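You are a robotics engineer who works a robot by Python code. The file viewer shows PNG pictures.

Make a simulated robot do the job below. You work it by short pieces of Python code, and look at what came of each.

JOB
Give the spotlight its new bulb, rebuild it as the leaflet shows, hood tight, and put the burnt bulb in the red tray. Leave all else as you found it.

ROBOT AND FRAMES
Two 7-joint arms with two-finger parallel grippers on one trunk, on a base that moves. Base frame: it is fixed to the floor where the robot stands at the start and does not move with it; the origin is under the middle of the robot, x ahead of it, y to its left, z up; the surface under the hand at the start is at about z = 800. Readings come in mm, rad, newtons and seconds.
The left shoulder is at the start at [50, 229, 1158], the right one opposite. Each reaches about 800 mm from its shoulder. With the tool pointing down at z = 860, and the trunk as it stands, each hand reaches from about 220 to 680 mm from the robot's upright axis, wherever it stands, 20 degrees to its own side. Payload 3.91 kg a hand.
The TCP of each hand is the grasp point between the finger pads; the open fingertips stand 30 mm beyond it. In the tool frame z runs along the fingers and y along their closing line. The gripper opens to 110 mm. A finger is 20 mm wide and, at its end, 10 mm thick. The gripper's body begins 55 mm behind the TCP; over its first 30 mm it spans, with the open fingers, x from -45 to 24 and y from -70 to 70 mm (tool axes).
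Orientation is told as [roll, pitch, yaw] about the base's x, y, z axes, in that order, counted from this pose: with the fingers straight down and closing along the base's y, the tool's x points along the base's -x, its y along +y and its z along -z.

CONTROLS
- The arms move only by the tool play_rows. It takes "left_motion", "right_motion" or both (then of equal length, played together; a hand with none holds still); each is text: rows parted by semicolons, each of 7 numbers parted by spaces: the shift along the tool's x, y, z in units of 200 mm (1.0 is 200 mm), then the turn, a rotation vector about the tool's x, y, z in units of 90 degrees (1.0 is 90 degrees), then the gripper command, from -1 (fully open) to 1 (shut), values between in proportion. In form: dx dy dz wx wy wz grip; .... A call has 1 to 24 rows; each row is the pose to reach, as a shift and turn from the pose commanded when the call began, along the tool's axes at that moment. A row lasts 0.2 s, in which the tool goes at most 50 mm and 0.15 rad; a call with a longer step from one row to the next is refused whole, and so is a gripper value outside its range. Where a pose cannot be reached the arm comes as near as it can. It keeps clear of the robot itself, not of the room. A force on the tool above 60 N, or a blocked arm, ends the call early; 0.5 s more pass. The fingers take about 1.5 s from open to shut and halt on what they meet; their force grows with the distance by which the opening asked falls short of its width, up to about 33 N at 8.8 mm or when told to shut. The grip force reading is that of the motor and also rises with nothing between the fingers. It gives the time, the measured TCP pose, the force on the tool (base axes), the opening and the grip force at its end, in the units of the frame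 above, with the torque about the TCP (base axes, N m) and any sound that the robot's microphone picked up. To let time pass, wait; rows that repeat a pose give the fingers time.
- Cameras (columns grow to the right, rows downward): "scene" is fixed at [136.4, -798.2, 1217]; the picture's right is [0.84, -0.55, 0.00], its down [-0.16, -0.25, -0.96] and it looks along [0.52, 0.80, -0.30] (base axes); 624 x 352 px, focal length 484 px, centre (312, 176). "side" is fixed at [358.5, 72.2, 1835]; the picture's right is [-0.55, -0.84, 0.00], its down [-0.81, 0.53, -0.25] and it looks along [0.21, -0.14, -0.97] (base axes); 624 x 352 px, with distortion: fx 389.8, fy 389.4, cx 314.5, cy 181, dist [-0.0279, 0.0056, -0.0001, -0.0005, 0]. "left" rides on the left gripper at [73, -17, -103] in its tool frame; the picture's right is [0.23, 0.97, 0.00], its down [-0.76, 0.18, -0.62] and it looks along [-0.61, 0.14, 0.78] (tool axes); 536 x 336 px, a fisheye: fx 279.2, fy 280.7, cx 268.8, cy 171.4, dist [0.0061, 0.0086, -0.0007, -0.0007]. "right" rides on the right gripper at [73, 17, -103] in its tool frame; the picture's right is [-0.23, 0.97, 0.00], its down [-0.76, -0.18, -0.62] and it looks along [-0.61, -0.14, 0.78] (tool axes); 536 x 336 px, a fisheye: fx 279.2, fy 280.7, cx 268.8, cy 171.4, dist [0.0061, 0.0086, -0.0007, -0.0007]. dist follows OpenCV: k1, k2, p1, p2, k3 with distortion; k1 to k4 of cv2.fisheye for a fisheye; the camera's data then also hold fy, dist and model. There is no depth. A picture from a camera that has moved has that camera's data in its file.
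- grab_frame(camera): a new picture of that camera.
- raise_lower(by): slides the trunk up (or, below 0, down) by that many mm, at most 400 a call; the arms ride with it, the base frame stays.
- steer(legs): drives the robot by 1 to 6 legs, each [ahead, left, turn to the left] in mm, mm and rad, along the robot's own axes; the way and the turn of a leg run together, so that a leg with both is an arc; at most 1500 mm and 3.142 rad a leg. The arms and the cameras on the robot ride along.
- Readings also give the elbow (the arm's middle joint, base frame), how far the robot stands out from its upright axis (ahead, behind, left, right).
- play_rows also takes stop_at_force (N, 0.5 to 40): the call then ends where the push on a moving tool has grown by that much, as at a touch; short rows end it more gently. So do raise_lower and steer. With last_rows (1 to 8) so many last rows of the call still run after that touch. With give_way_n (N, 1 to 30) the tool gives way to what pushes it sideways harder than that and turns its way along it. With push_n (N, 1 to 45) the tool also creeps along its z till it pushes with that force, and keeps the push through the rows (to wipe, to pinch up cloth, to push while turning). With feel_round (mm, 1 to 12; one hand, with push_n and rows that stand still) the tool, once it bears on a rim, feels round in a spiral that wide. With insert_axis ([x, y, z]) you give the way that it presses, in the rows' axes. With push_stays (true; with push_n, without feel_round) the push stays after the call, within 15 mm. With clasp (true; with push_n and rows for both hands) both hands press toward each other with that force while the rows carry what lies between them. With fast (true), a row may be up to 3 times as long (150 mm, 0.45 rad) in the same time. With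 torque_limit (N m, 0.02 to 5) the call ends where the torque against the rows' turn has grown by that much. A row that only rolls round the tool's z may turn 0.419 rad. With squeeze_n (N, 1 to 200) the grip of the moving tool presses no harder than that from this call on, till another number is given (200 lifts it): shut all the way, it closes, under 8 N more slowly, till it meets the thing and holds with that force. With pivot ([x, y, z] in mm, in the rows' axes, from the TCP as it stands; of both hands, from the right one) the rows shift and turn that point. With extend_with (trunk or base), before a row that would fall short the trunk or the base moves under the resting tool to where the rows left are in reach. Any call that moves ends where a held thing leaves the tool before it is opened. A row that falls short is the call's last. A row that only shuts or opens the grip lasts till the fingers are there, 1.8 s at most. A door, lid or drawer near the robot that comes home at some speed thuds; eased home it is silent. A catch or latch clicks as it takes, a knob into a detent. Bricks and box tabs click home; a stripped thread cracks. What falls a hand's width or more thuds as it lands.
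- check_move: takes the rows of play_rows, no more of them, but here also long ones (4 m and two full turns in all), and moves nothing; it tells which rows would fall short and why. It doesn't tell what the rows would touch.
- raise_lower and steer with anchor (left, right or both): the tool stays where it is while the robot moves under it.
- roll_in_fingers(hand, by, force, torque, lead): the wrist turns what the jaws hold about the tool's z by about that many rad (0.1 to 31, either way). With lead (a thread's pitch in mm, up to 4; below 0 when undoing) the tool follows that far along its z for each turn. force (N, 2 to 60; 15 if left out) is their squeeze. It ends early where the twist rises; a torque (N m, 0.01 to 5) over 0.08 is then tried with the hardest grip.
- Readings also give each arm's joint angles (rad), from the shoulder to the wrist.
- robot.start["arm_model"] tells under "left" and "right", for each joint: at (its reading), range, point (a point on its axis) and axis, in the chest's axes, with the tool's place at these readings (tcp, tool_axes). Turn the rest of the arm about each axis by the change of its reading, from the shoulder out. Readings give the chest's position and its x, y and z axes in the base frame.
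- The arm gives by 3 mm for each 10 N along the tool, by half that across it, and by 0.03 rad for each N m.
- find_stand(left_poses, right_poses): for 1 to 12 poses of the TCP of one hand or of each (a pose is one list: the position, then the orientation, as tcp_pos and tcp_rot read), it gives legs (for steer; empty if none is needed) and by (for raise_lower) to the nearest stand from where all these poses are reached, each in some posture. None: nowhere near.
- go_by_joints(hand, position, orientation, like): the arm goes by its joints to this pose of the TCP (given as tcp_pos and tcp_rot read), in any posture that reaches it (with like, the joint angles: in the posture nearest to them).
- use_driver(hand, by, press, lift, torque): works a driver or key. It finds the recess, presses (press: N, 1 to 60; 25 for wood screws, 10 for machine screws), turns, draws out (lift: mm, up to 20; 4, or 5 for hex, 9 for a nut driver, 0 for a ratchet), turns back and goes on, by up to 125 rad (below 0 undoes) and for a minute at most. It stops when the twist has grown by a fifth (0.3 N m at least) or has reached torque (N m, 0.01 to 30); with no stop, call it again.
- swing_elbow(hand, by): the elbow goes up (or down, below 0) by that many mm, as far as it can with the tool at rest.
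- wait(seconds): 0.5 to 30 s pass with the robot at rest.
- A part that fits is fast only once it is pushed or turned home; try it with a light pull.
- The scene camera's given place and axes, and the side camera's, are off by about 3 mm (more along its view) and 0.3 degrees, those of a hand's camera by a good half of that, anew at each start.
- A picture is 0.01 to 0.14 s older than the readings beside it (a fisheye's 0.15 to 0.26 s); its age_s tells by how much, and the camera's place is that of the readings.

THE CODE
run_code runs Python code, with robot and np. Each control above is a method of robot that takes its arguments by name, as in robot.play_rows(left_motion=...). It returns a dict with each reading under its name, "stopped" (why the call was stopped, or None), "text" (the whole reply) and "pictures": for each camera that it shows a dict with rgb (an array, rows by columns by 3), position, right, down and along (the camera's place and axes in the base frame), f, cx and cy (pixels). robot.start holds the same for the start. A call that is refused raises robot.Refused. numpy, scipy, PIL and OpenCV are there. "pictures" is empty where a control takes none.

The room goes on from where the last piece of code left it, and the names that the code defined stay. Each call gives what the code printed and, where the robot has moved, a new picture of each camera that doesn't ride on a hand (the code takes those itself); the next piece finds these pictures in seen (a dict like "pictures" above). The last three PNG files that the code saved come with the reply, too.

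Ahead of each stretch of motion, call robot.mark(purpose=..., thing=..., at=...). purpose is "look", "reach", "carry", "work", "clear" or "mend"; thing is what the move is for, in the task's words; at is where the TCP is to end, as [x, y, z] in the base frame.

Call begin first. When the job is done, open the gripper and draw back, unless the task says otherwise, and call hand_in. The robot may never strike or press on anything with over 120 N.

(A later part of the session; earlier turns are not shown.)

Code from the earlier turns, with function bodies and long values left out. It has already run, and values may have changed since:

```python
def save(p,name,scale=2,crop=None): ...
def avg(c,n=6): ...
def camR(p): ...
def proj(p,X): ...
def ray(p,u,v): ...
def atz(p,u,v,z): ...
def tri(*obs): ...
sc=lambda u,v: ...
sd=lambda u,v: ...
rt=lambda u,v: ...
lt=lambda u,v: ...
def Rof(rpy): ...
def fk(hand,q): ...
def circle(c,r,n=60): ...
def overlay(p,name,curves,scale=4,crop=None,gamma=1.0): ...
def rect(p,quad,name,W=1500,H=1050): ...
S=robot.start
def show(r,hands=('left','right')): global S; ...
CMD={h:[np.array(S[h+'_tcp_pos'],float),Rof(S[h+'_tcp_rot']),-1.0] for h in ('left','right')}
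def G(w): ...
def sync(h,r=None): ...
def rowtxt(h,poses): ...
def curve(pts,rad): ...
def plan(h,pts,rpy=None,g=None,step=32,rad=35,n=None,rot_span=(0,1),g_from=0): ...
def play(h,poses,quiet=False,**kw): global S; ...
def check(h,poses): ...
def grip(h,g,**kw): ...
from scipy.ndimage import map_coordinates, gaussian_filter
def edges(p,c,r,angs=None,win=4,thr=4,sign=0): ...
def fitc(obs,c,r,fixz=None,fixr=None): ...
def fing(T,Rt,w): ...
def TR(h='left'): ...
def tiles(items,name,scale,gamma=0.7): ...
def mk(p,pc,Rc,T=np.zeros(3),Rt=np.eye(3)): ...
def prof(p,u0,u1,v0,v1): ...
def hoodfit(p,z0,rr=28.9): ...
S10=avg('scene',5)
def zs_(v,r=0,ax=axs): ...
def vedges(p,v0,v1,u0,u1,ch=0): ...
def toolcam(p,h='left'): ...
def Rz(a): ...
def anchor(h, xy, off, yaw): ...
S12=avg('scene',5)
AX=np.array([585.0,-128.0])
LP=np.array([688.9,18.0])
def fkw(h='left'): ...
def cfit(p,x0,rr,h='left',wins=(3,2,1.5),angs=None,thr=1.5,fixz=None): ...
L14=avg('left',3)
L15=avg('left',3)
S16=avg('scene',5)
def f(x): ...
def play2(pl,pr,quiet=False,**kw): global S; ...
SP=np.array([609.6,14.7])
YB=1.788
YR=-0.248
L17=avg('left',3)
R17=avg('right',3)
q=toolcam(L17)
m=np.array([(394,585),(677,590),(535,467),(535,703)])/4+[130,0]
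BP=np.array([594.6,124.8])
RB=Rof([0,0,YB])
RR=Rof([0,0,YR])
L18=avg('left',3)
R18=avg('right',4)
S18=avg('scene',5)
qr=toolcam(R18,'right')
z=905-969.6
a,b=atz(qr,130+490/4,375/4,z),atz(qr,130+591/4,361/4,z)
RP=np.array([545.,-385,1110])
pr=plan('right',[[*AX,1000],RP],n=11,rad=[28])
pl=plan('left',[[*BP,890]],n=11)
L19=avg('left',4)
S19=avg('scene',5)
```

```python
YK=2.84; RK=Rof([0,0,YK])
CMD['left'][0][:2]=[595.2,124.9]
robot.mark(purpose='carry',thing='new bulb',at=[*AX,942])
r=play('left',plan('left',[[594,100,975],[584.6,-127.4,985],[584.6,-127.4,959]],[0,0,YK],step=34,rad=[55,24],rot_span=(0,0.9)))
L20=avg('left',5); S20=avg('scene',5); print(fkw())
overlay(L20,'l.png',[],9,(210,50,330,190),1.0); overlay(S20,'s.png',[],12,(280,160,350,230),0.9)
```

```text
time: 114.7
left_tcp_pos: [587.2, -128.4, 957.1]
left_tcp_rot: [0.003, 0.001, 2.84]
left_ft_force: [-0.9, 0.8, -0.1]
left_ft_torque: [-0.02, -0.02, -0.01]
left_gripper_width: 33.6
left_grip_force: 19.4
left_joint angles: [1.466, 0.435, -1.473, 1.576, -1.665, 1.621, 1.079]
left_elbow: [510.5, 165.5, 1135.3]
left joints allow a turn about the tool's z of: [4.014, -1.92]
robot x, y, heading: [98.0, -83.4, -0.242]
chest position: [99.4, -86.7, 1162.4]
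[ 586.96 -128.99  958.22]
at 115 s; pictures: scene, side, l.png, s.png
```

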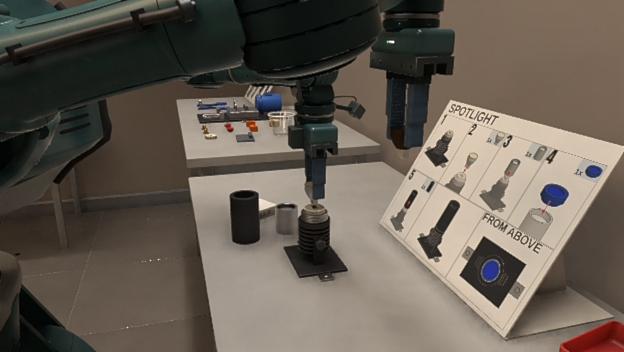

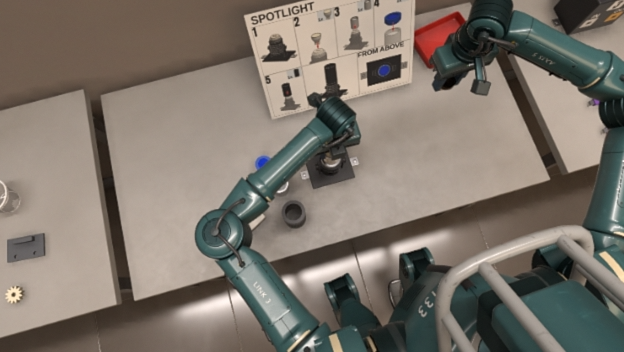

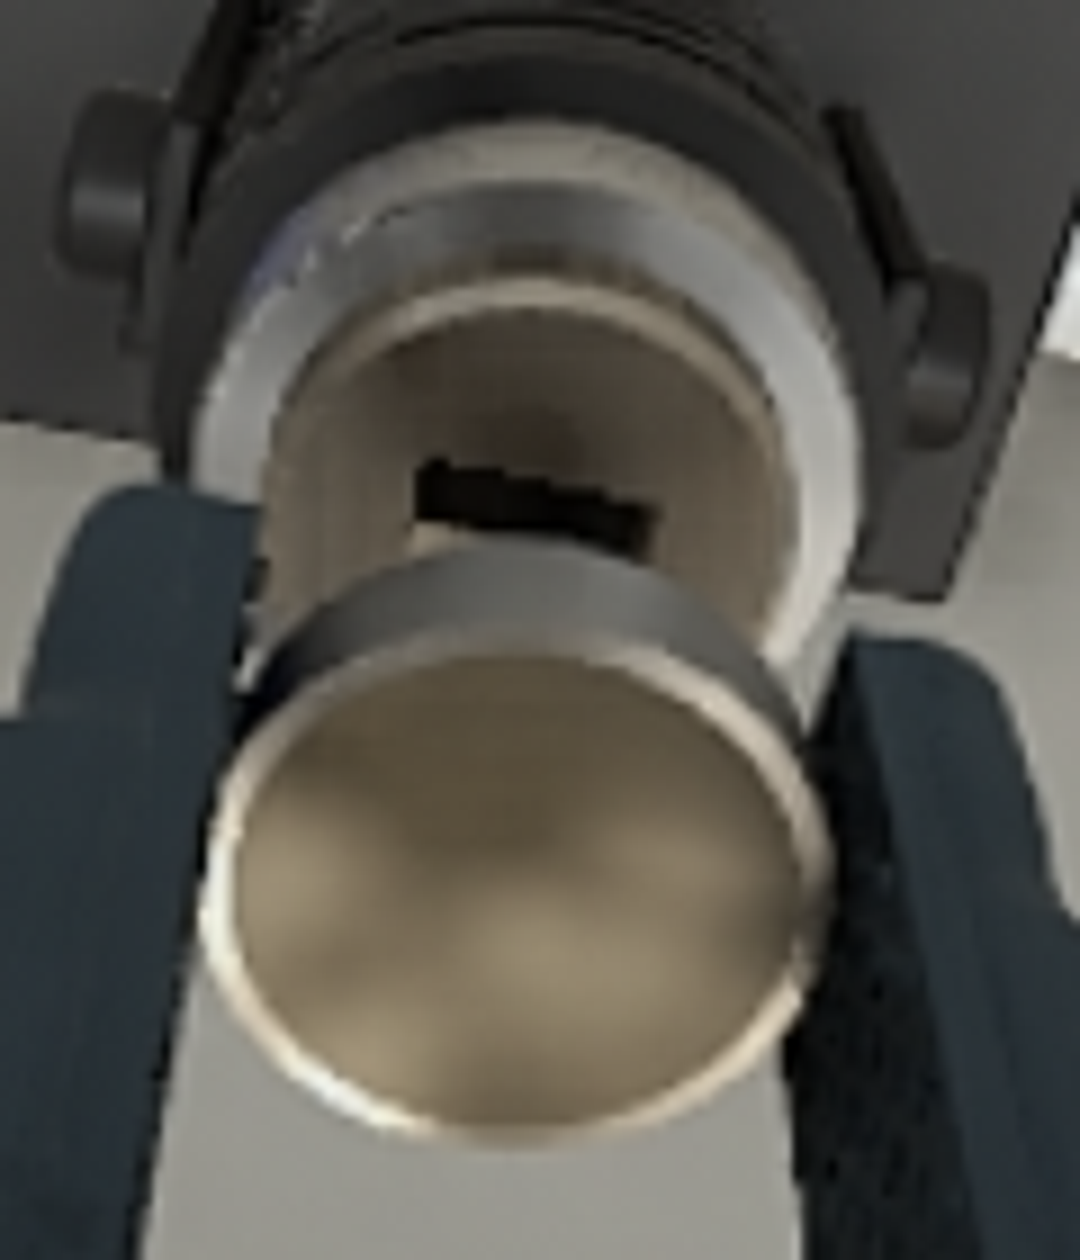

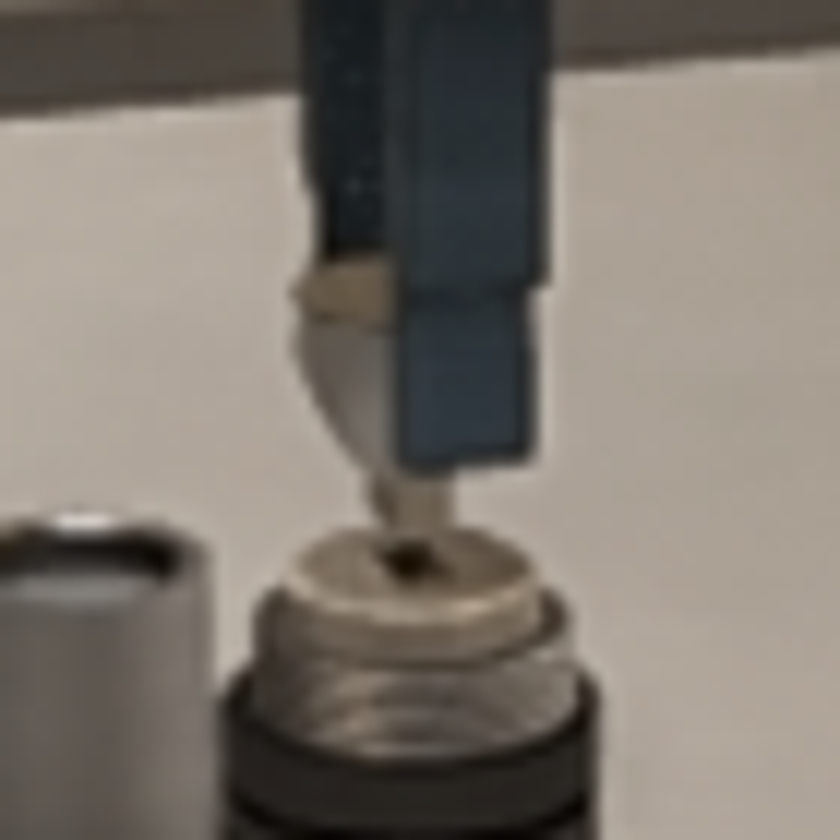

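```python
q=toolcam(L20); U=lambda u,v:(210+u/9,50+v/9)
m=np.array([U(197,900),U(835,885),U(520,1148),U(520,630)]); print('bulb',fitc([(q,m)],[0,0,-8],17,fixr=17))
for z in(-51,-52.5):
    a,b=atz(q,*U(420,455),z),atz(q,*U(662,508),z); print('slot',a,b,(a+b)/2)
    print('neck',cfit(L20,[1,0,z-7],24,angs=np.arange(95,265,4),fixz=z-7,wins=(2,2)))
for z in(-43.5,-45):
    a,b=atz(q,*U(416,521),z),atz(q,*U(645,560),z); print('foot',a,b,(a+b)/2)
print(zs_(160+545/12,7),zs_(160+290/12))
```

```text
bulb (array([ 1.46, -0.01, -7.66, 17.  ]), 0.43, 6)
slot [ -3.89  -7.96 -51.  ] [ -3.73   8.8  -51.  ] [ -3.81   0.42 -51.  ]
neck (array([  0.94,   0.52, -58.  ,  23.65]), 0.13, 41)
slot [ -3.22  -7.87 -52.5 ] [ -3.06   9.05 -52.5 ] [ -3.14   0.59 -52.5 ]
neck (array([  1.61,   0.65, -59.5 ,  23.88]), 0.13, 38)
foot [ -2.6   -7.67 -43.5 ] [ -3.2    7.44 -43.5 ] [ -2.9   -0.12 -43.5 ]
foot [ -1.88  -7.58 -45.  ] [ -2.49   7.68 -45.  ] [ -2.19   0.05 -45.  ]
910.8 948.1
at 115 s; pictures: none, as the robot has not moved
```

```python
K=CMD['left'][0][:2]+Rz(YK)@np.array([-0.7,0.6])
r=play('left',[(np.array([*K,z]),RK,1.0) for z in(956,953,950,947,944,941,939)],stop_at_force=4)
L21=avg('left',3); S21=avg('scene',5); print(fkw())
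overlay(L21,'l.png',[],7,(210,50,330,190),1.0); tiles([(S21,(290,175,340,230)),(S16,(290,175,340,230))],'s.png',12,0.9)
```

```text
time: 116.6
left_tcp_pos: [586.7, -128.5, 944.5]
left_tcp_rot: [0.003, 0.004, 2.837]
left_ft_force: [1.3, -1.9, -0.9]
left_ft_torque: [0.01, 0.03, -0.02]
left_gripper_width: 33.6
left_grip_force: 19.3
left_joint angles: [1.443, 0.435, -1.487, 1.574, -1.689, 1.595, 1.077]
left_elbow: [509.9, 164.0, 1125.9]
left joints allow a turn about the tool's z of: [4.014, -1.92]
robot x, y, heading: [98.0, -83.4, -0.242]
chest position: [99.6, -86.8, 1162.3]
heard: snap
stopped in row 7 (left hand): the force on the tool changed by as much as was asked; the commanded pose now lies on the row's line, as far along as the tool got
[ 587.44 -129.33  943.56]
at 117 s; pictures: scene, side, l.png, s.png
```

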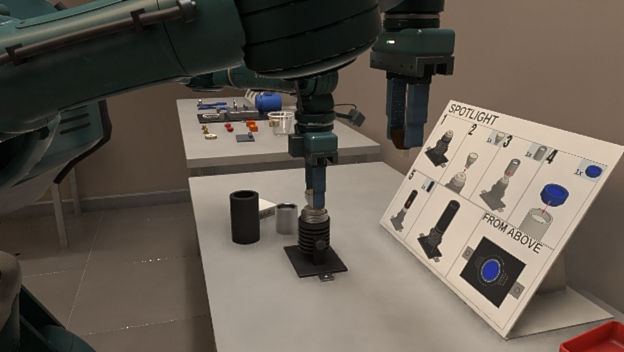

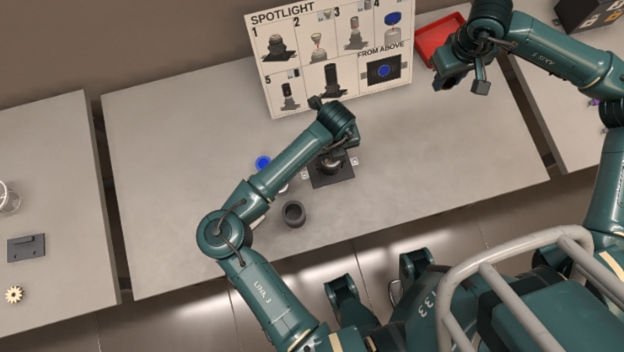

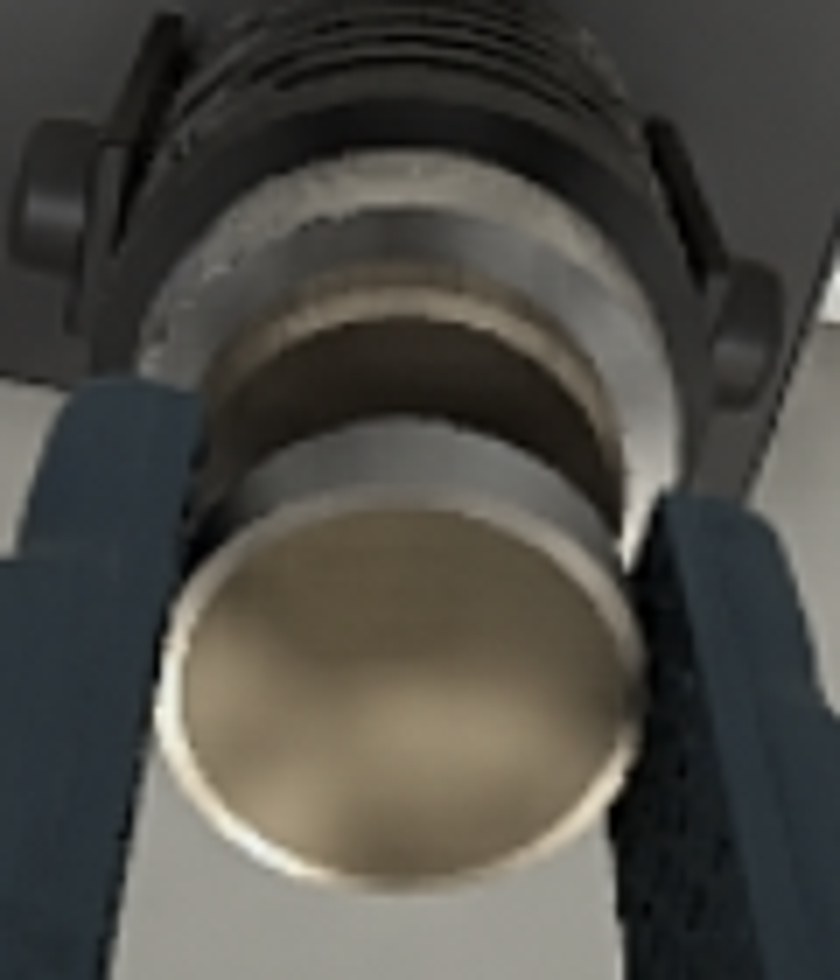

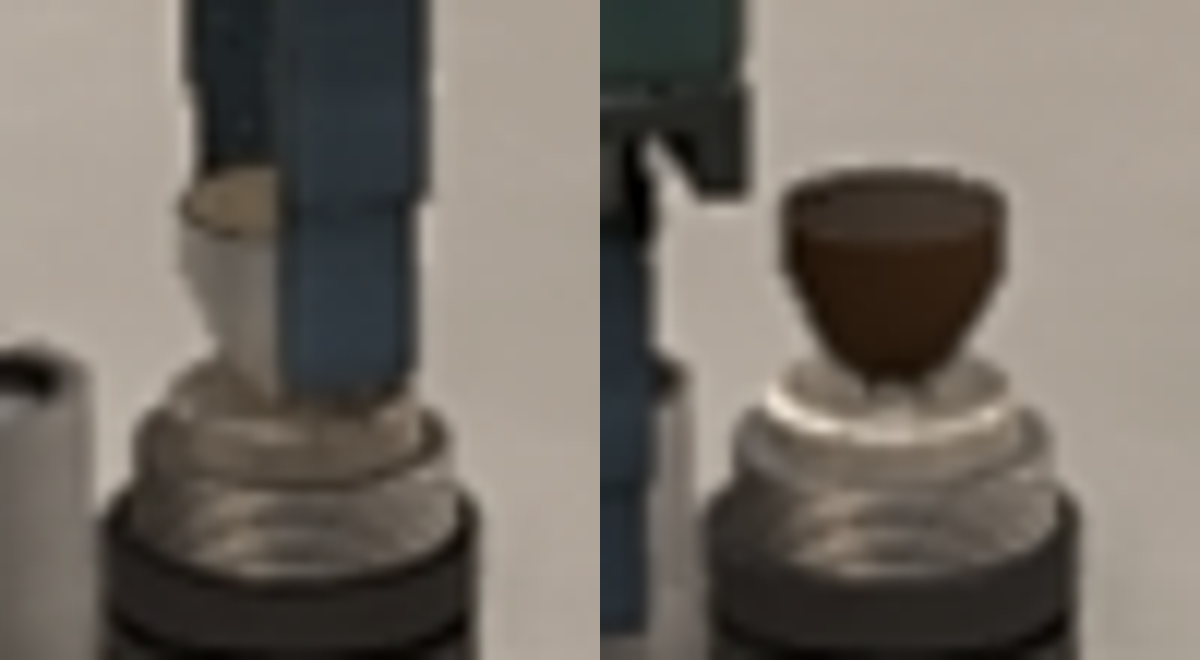

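```python
robot.mark(purpose='work',thing='new bulb',at=[586.5,-128.6,944])
K=np.array([586.0,-128.4]); CMD['left']=[np.array([*K,944.2]),RK,1.0]
r=play('left',[(np.array([*K,z]),RK,1.0) for z in(942.5,941,941)])
r=play('left',[(np.array([*K,z]),RK,1.0) for z in(943.5,945,945)])
S22=avg('scene',5); tiles([(S22,(290,175,340,230)),(S16,(290,175,340,230))],'s.png',12,0.9)
```

```text
time: 117.3
left_tcp_pos: [586.6, -128.5, 944.5]
left_tcp_rot: [0.004, 0.006, 2.841]
left_ft_force: [1.3, -1.5, 5.5]
left_ft_torque: [0.09, 0.02, 0.01]
left_gripper_width: 33.6
left_grip_force: 19.5
left_joint angles: [1.442, 0.435, -1.487, 1.576, -1.691, 1.593, 1.077]
left_elbow: [509.9, 164.0, 1125.9]
left joints allow a turn about the tool's z of: [4.014, -1.92]
robot x, y, heading: [98.0, -83.4, -0.242]
chest position: [99.2, -86.8, 1162.5]
time: 118.1
left_tcp_pos: [586.7, -128.5, 944.5]
left_tcp_rot: [0.002, 0.003, 2.84]
left_ft_force: [2.4, -2.1, -4.4]
left_ft_torque: [-0.11, -0.11, -0.02]
left_gripper_width: 33.6
left_grip_force: 19.7
left_joint angles: [1.443, 0.433, -1.487, 1.574, -1.688, 1.597, 1.077]
left_elbow: [509.9, 164.0, 1125.9]
left joints allow a turn about the tool's z of: [4.014, -1.92]
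robot x, y, heading: [98.0, -83.4, -0.242]
chest position: [99.8, -86.9, 1162.3]
at 118 s; pictures: scene, side, s.png
```

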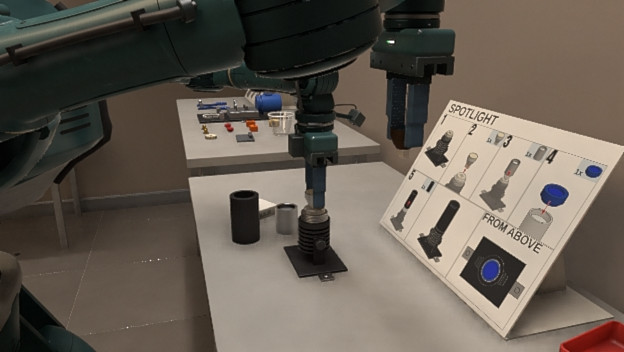

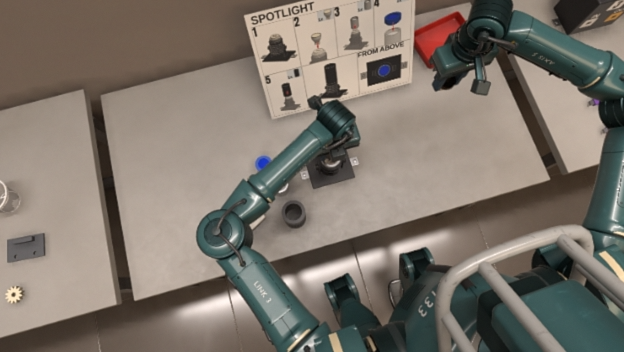

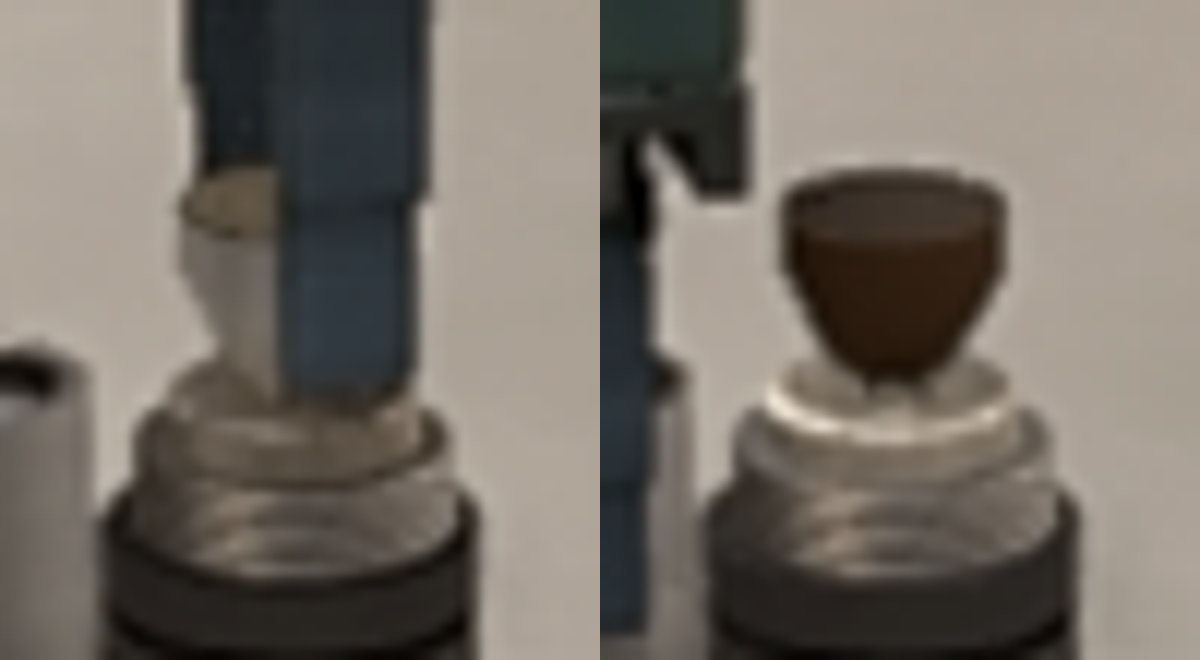

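```python
K=np.array([586.5,-128.4]); CMD['left']=[np.array([*K,945.6]),RK,1.0]
robot.mark(purpose='clear',thing='new bulb',at=[*K,975])
r=grip('left',G(62),quiet=True); print(r.get('heard'))
robot.mark(purpose='reach',thing='grey sleeve',at=[*SP,848.5])
r=play('left',plan('left',[[*K,988],[*SP,980],[*SP,848.8]],None,G(62),step=36,rad=[22,65]))
L23=avg('left',3); S23=avg('scene',5); x=cfit(L23,[0,0,5.5],19.78,wins=(5,3,2)); print(x,fkw())
overlay(toolcam(L23),'l.png',[circle(x[0][:3],19.78)],4,(130,20,410,240),0.7); tiles([(S23,(290,175,340,230)),(S16,(290,175,340,230))],'s.png',12,0.9)
```

```text
None
time: 121.8
left_tcp_pos: [608.9, 15.1, 846.8]
left_tcp_rot: [0.001, 0.003, 2.839]
left_ft_force: [0.5, 0.5, 0.1]
left_ft_torque: [-0.02, 0.0, 0.02]
left_gripper_width: 61.8
left_grip_force: 0.1
left_joint angles: [1.241, 0.805, -1.52, 1.672, -1.817, 1.407, 0.824]
left_elbow: [466.2, 275.6, 1088.0]
left joints allow a turn about the tool's z of: [3.84, -2.269]
robot x, y, heading: [98.0, -83.4, -0.242]
chest position: [99.3, -86.7, 1162.4]
(array([-0.15,  0.71,  7.08, 19.78]), 0.22, 73) [609.38  14.75 845.84]
at 122 s; pictures: scene, side, l.png, s.png
```

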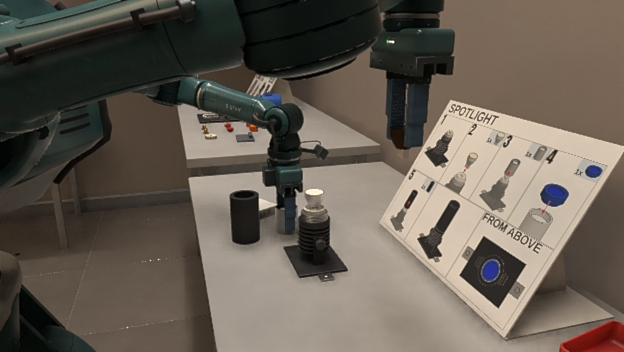

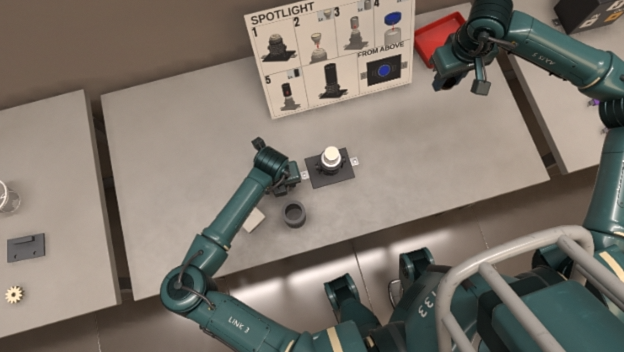

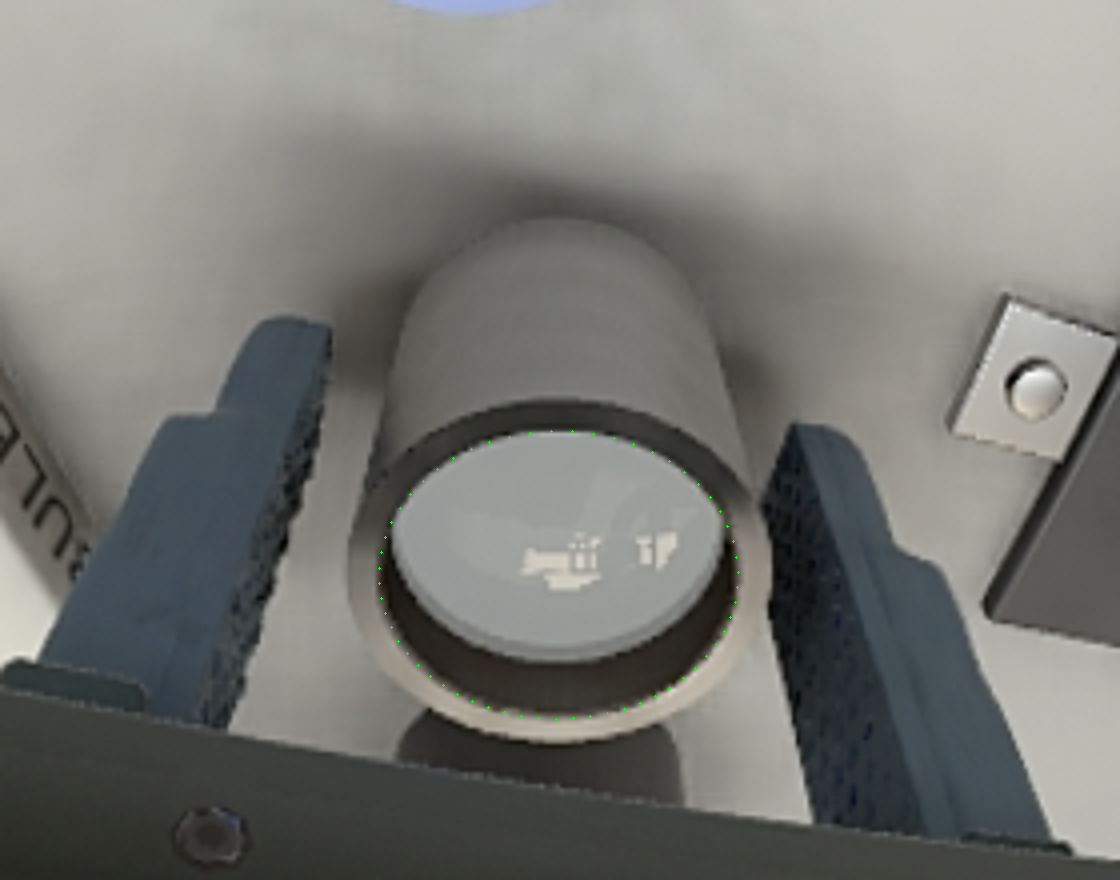

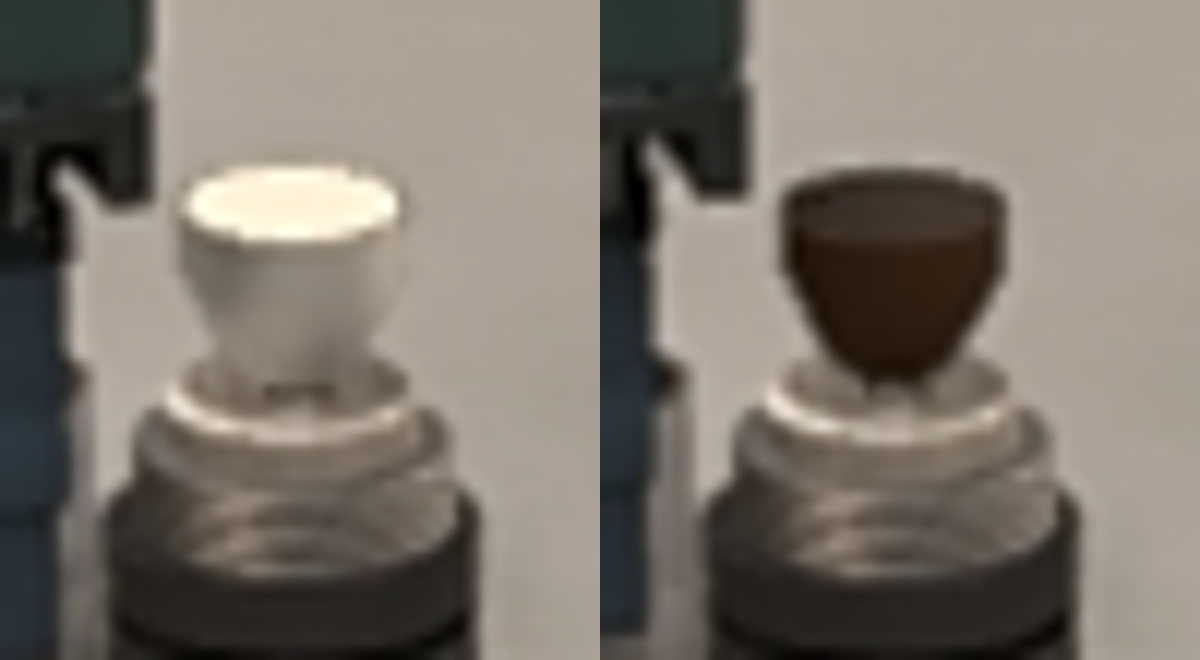

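```python
AX=np.array([585.3,-128.5])
r=grip('left',1.0,squeeze_n=20)
robot.mark(purpose='carry',thing='grey sleeve',at=[*AX,945])
K=np.array([584.0,-127.4])
r=play('left',plan('left',[[*SP,1012],[*K,1012],[*K,992]],step=34,rad=[70,19]))
L24=avg('left',4); S24=avg('scene',5); print(cfit(L24,[0,0,7],19.78),fkw())
Tz=(S['left_tcp_pos'][2]+fkw()[2])/2
xn=cfit(L24,[0,0,899.3-Tz],23.7,angs=np.arange(95,265,4),fixz=899.3-Tz,wins=(3,2,2)); print('neck',xn)
overlay(toolcam(L24),'l.png',[circle(xn[0][:3],xn[0][3]),circle([0,0.3,7-53],23.5)],6,(180,10,360,210),0.9); overlay(S24,'s.png',[],10,(280,140,350,240),0.9)
```

```text
time: 122.7
left_tcp_pos: [608.9, 15.4, 846.8]
left_tcp_rot: [0.001, 0.003, 2.839]
left_ft_force: [0.5, -0.3, 1.0]
left_mean force: [0.18, -0.08, 0.18]
left_ft_torque: [0.0, -0.01, -0.01]
left_gripper_width: 46.8
left_grip_force: 19.1
left_joint angles: [1.241, 0.805, -1.518, 1.672, -1.819, 1.407, 0.824]
left_elbow: [464.5, 273.6, 1089.6]
left joints allow a turn about the tool's z of: [3.84, -2.269]
robot x, y, heading: [98.0, -83.4, -0.242]
chest position: [99.4, -86.6, 1162.3]
time: 125.4
left_tcp_pos: [583.3, -125.0, 991.8]
left_tcp_rot: [0.001, 0.003, 2.839]
left_ft_force: [0.2, 0.5, -1.1]
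left_ft_torque: [-0.02, 0.02, 0.03]
left_gripper_width: 46.8
left_grip_force: 19.4
left_joint angles: [1.52, 0.443, -1.442, 1.599, -1.614, 1.677, 1.093]
left_elbow: [510.3, 166.7, 1151.0]
left joints allow a turn about the tool's z of: [4.014, -1.92]
robot x, y, heading: [98.0, -83.4, -0.242]
chest position: [99.4, -86.6, 1162.2]
(array([-0.91,  0.19,  8.75, 19.78]), 0.19, 67) [ 582.74 -126.24  991.62]
neck (array([ -3.03,  -0.51, -92.41,  21.03]), 0.36, 29)
at 125 s; pictures: scene, side, l.png, s.png
```

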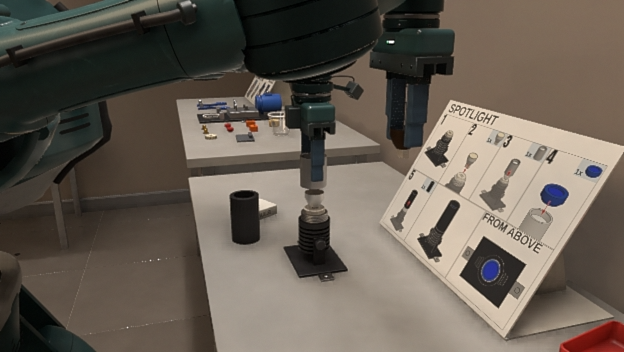

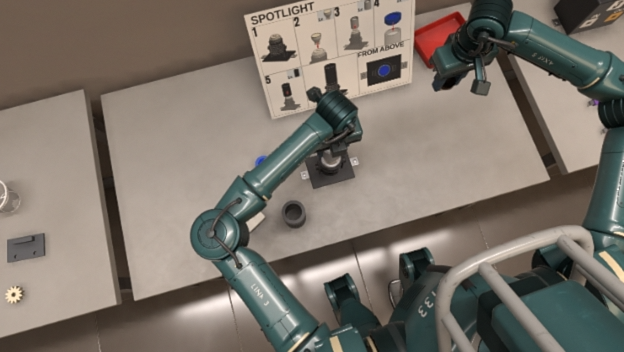

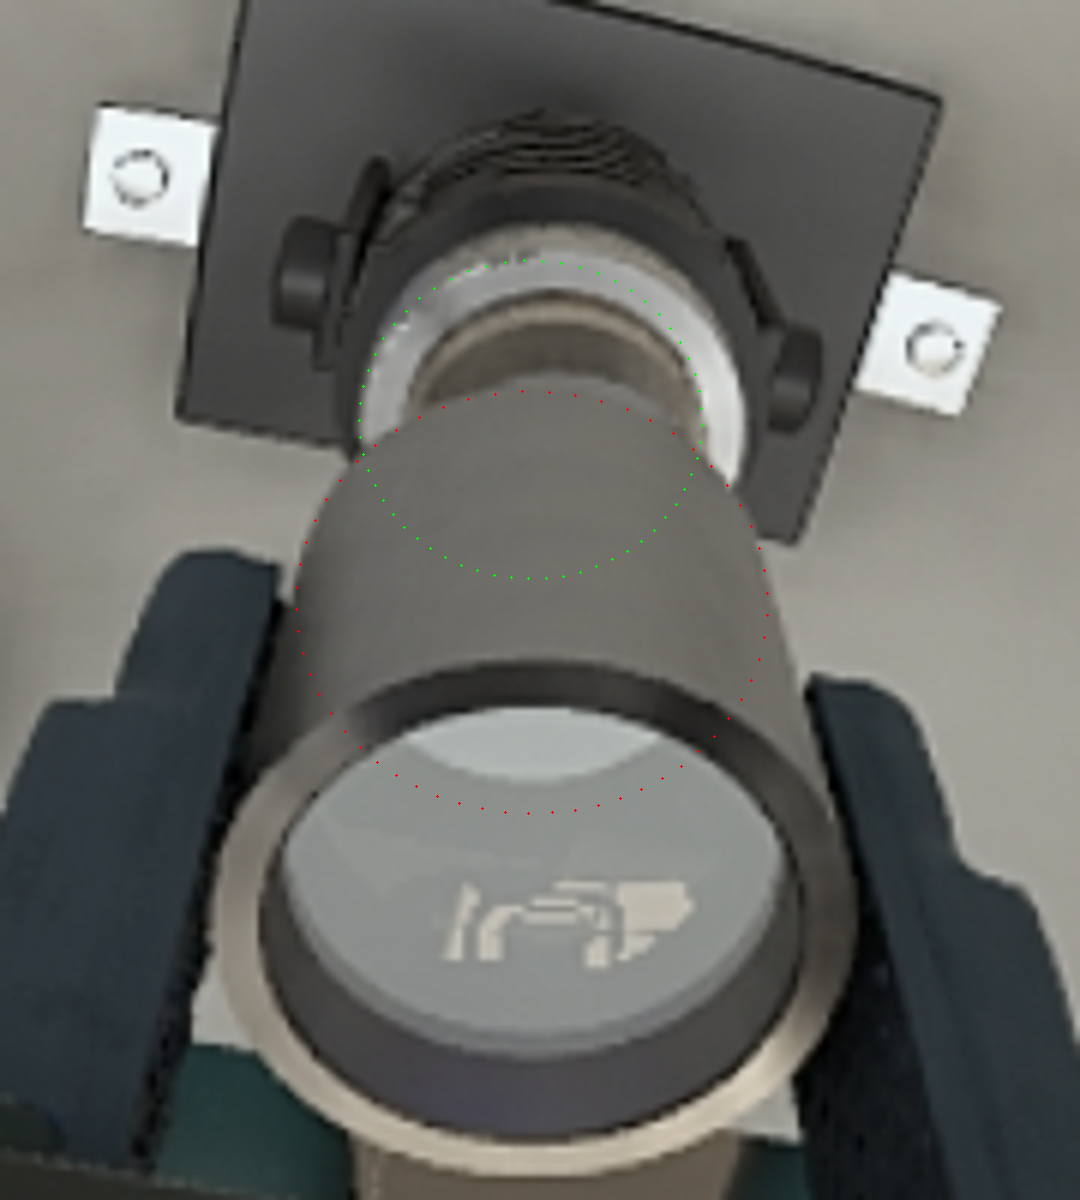

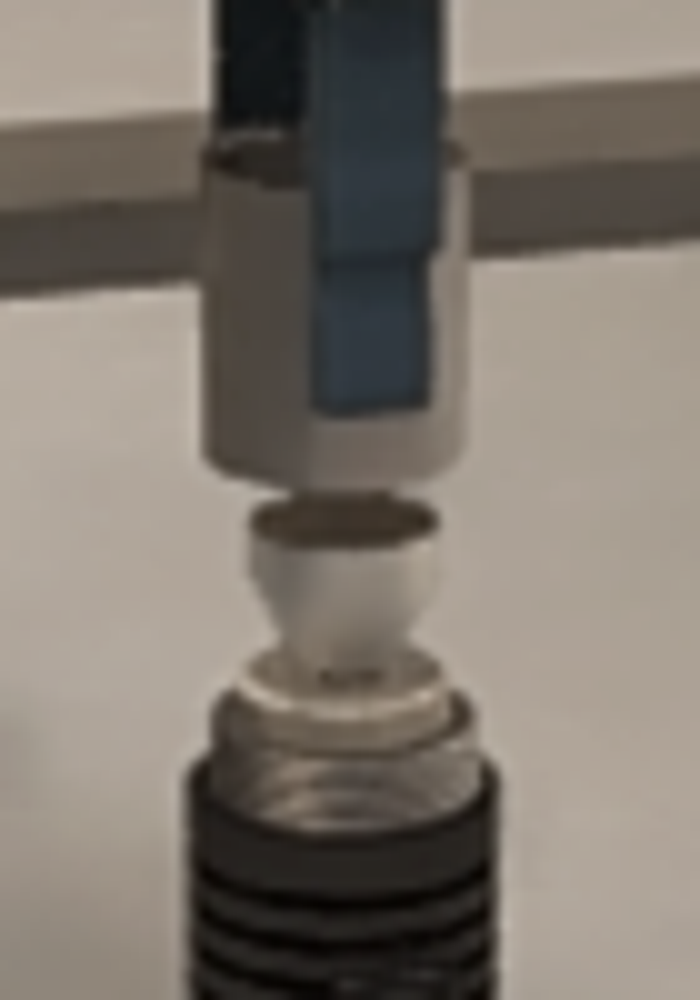

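```python
def screws(p,Tz,uv=None,yaw=2.84,off=(0,0)):
    q=toolcam(p); z=803-Tz; out=[]
    for k,sg in enumerate((-1,1)):
        if uv: out.append(atz(q,*uv[k],z)); continue
        c=np.r_[Rz(2.841-yaw)@np.array([0,sg*72.2])+off,z]
        g=np.arange(-7,7.01,0.25); best=None
        img=np.array(p['rgb'],float).mean(2); a=np.linspace(0,2*np.pi,24,endpoint=False); e=np.stack([np.cos(a),np.sin(a),0*a],1)
        def samp(X): u=proj(q,X)-0.5; return map_coordinates(img,[u[:,1],u[:,0]],order=1)
        for dx in g:
            for dy in g:
                cc=c+[dx,dy,0]; m=samp(cc+4.4*e); sc_=np.minimum(samp(cc+6.0*e)-m,samp(cc+2.6*e)-m+10).mean()
                if best is None or sc_>best[0]: best=(sc_,cc)
        out.append(best[1])
    return (out[0]+out[1])/2,out[1]-out[0]
print(screws(L24,Tz,[(180+140/6,10+178/6),(180+935/6,10+347/6)]),screws(L24,Tz))
print('ref sleeve seated',screws(L14,945.6),'bulb seated',screws(L21,944),'L20',screws(L20,957.7),'L15',screws(L15,995.3))
print(vedges(S24,181,185,290,338),vedges(S10,190,200,290,338),vedges(S24,160,170,290,338))
```

```text
(array([  -1.44,    2.63, -188.71]), array([ -1.19, 144.95,   0.  ])) (array([  -1.25,    2.62, -188.71]), array([ -0.64, 144.65,   0.  ]))
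ref sleeve seated (array([   1.25,    0.25, -142.6 ]), array([ -4.14, 145.4 ,   0.  ])) bulb seated (array([   3.88,   -0.25, -141.  ]), array([ -0.89, 145.4 ,   0.  ])) L20 (array([   2.62,    0.88, -154.7 ]), array([ -0.89, 144.65,   0.  ])) L15 (array([   0.38,    0.25, -192.3 ]), array([ -4.39, 145.4 ,   0.  ]))
(array([300.31, 326.55]), np.float64(26.238517324738098), np.float64(313.4297609454741)) (array([301.38, 327.63]), np.float64(26.252758506772352), np.float64(314.50695407994715)) (array([300.03, 323.32]), np.float64(23.289926996799352), np.float64(311.67060452404075))
at 125 s; pictures: none, as the robot has not moved
```

```python
K=np.array([584.8,-129.6])
r=play('left',[(np.array([*K,z]),RK,1.0) for z in(988,983,978,973,968,963,959,956)],stop_at_force=3)
L25=avg('left',4); S25=avg('scene',5); Tz=(S['left_tcp_pos'][2]+fkw()[2])/2
print(fkw(),screws(L25,Tz),vedges(S25,200,204,292,338))
overlay(S25,'s.png',[],10,(280,160,350,240),0.9)
```

```text
time: 127.4
left_tcp_pos: [585.6, -128.6, 955.1]
left_tcp_rot: [0.001, 0.003, 2.839]
left_ft_force: [0.4, 1.0, -0.4]
left_ft_torque: [-0.03, -0.02, 0.01]
left_gripper_width: 46.8
left_grip_force: 19.0
left_joint angles: [1.463, 0.431, -1.478, 1.578, -1.669, 1.616, 1.084]
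left_elbow: [513.0, 159.7, 1135.6]
left joints allow a turn about the tool's z of: [4.014, -1.92]
robot x, y, heading: [98.0, -83.4, -0.242]
chest position: [99.4, -86.6, 1162.2]
[ 585.34 -130.5   955.25] (array([   1.75,   -1.5 , -152.18]), array([ -0.64, 144.4 ,   0.  ])) (array([302.48, 328.75]), np.float64(26.26604616530159), np.float64(315.61403574087865))
at 127 s; pictures: scene, side, s.png
```

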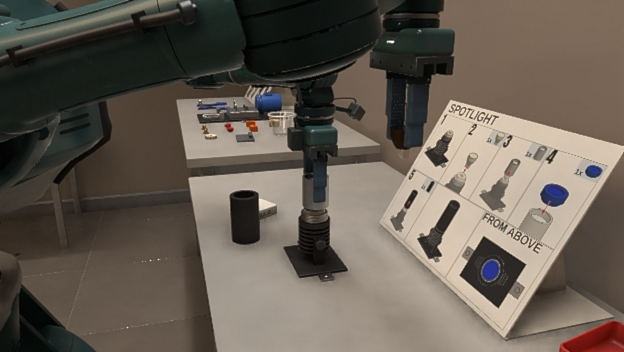

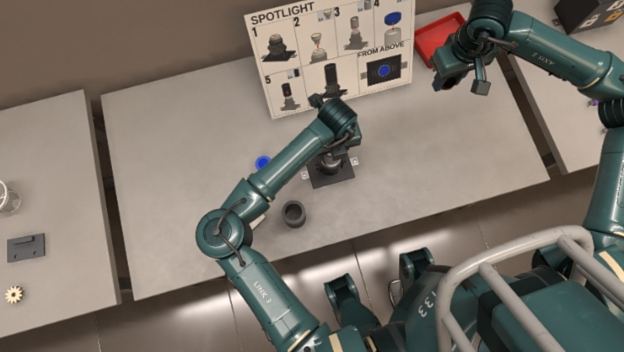

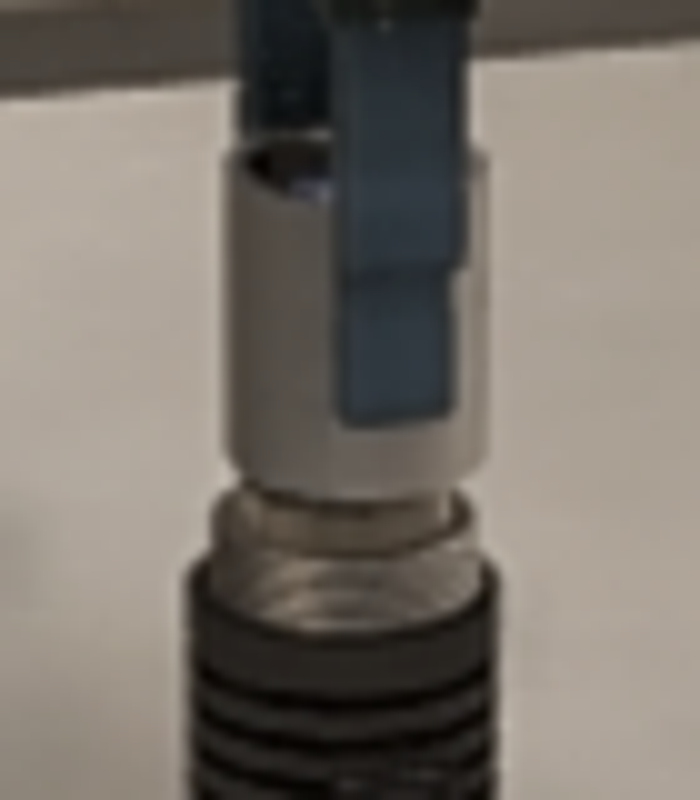

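```python
K=K+[-0.7,1.6]
r=play('left',[(np.array([*K,z]),RK,1.0) for z in(955,953.5,951.5,949,946.5,944,941)],stop_at_force=4)
L26=avg('left',4); S26=avg('scene',5); Tz=(S['left_tcp_pos'][2]+fkw()[2])/2
print(fkw(),screws(L26,Tz),vedges(S26,204,208,292,338),cfit(L26,[0,0,7],19.78))
tiles([(S26,(290,165,340,235)),(S12,(290,165,340,235))],'s.png',12,0.9)
```

```text
time: 129.6
left_tcp_pos: [583.1, -128.7, 943.3]
left_tcp_rot: [0.001, 0.003, 2.839]
left_ft_force: [-0.3, -0.4, 1.5]
left_ft_torque: [0.02, 0.01, 0.03]
left_gripper_width: 46.8
left_grip_force: 19.6
left_joint angles: [1.443, 0.436, -1.489, 1.585, -1.688, 1.597, 1.086]
left_elbow: [512.4, 161.0, 1127.8]
left joints allow a turn about the tool's z of: [4.014, -1.92]
robot x, y, heading: [98.0, -83.5, -0.242]
chest position: [99.3, -86.7, 1162.1]
stopped in row 7 (left hand): the force on the tool changed by as much as was asked; the commanded pose now lies on the row's line, as far along as the tool got
[ 583.93 -129.24  943.22] (array([   0.5 ,   -0.38, -140.26]), array([ -0.64, 145.15,   0.  ])) (array([301.82, 324.55]), np.float64(22.730406448293593), np.float64(313.1887326359115)) (array([-0.76,  0.23,  8.52, 19.78]), 0.21, 68)
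at 130 s; pictures: scene, side, s.png
```

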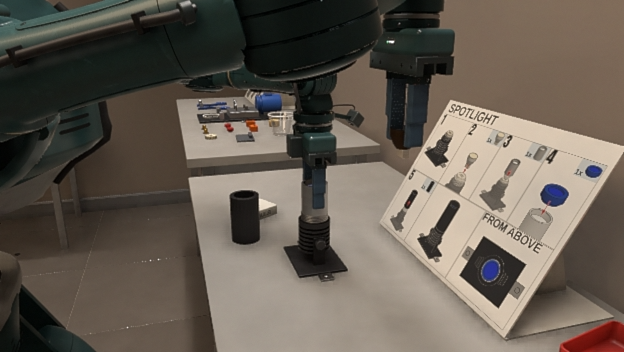

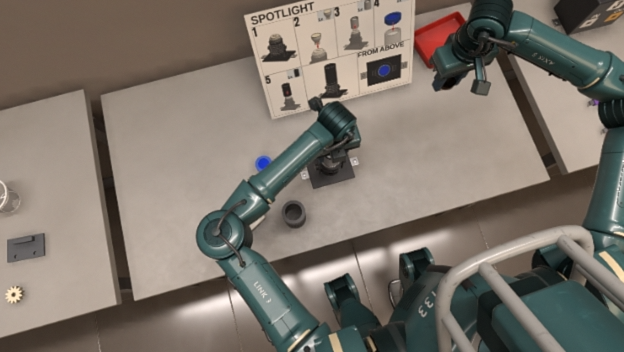

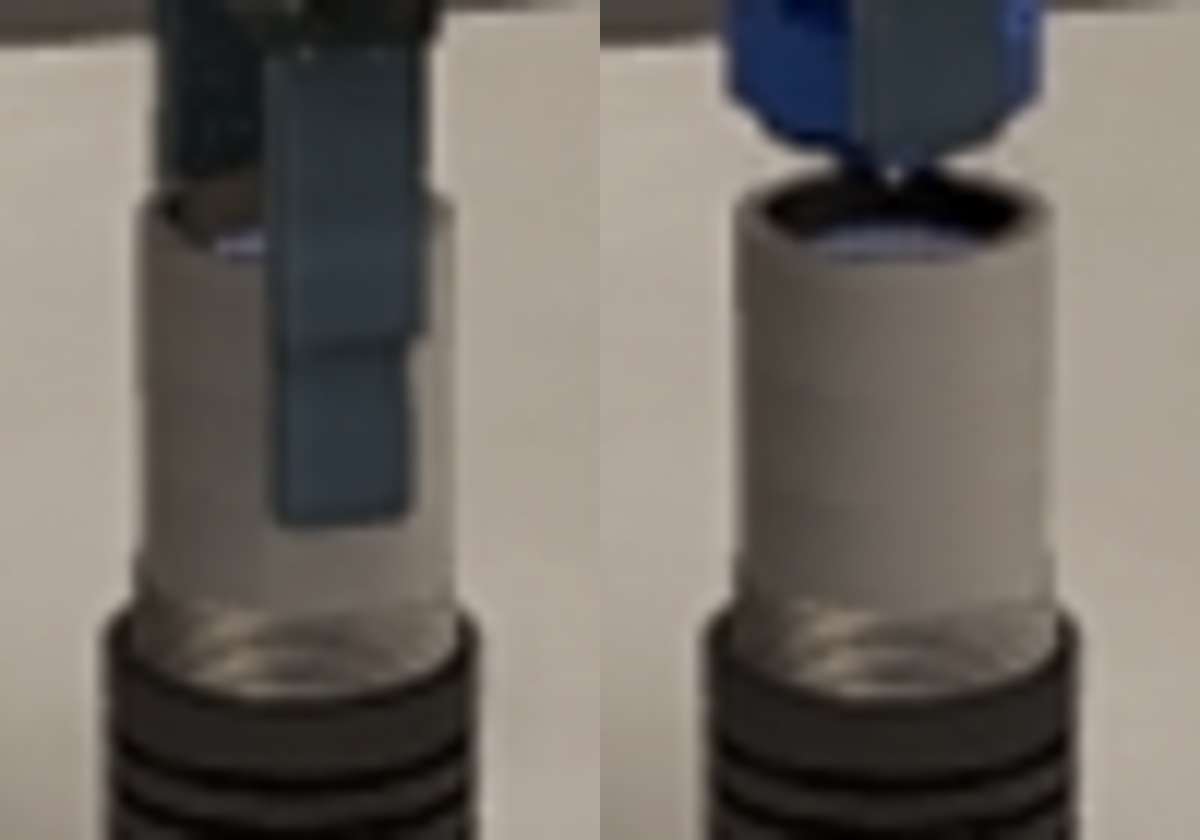

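```python
CMD['left']=[np.array([*K,943.6]),RK,1.0]; KS=K.copy()
robot.mark(purpose='clear',thing='grey sleeve',at=[*K,995])
r=grip('left',G(62),quiet=True)
robot.mark(purpose='reach',thing='blue lens',at=[*LP,836.5])
r=play('left',plan('left',[[*K,1012],[*LP,1000],[*LP,837.5]],None,G(62),step=36,rad=[26,80]))
L27=avg('left',3); S27=avg('scene',5); x=cfit(L27,[0,0,-18.5],23.5,wins=(6,3,2)); print(x,fkw())
overlay(toolcam(L27),'l.png',[circle(x[0][:3],23.5)],4,(130,20,410,240),0.7); tiles([(S27,(290,165,340,235)),(S12,(290,165,340,235))],'s.png',10,0.9)
```

```text
time: 133.1
left_tcp_pos: [688.9, 19.7, 835.2]
left_tcp_rot: [0.001, 0.003, 2.839]
left_ft_force: [-0.2, 0.8, -0.1]
left_ft_torque: [-0.02, 0.03, -0.01]
left_gripper_width: 61.6
left_grip_force: 0.1
left_joint angles: [1.26, 0.654, -1.501, 1.271, -1.772, 1.382, 0.569]
left_elbow: [485.7, 228.1, 1085.2]
left joints allow a turn about the tool's z of: [3.491, -2.443]
robot x, y, heading: [98.0, -83.4, -0.242]
chest position: [99.4, -86.7, 1162.2]
(array([ -1.05,   0.41, -19.31,  23.5 ]), 0.17, 70) [688.7   17.57 834.97]
at 133 s; pictures: scene, side, l.png, s.png
```

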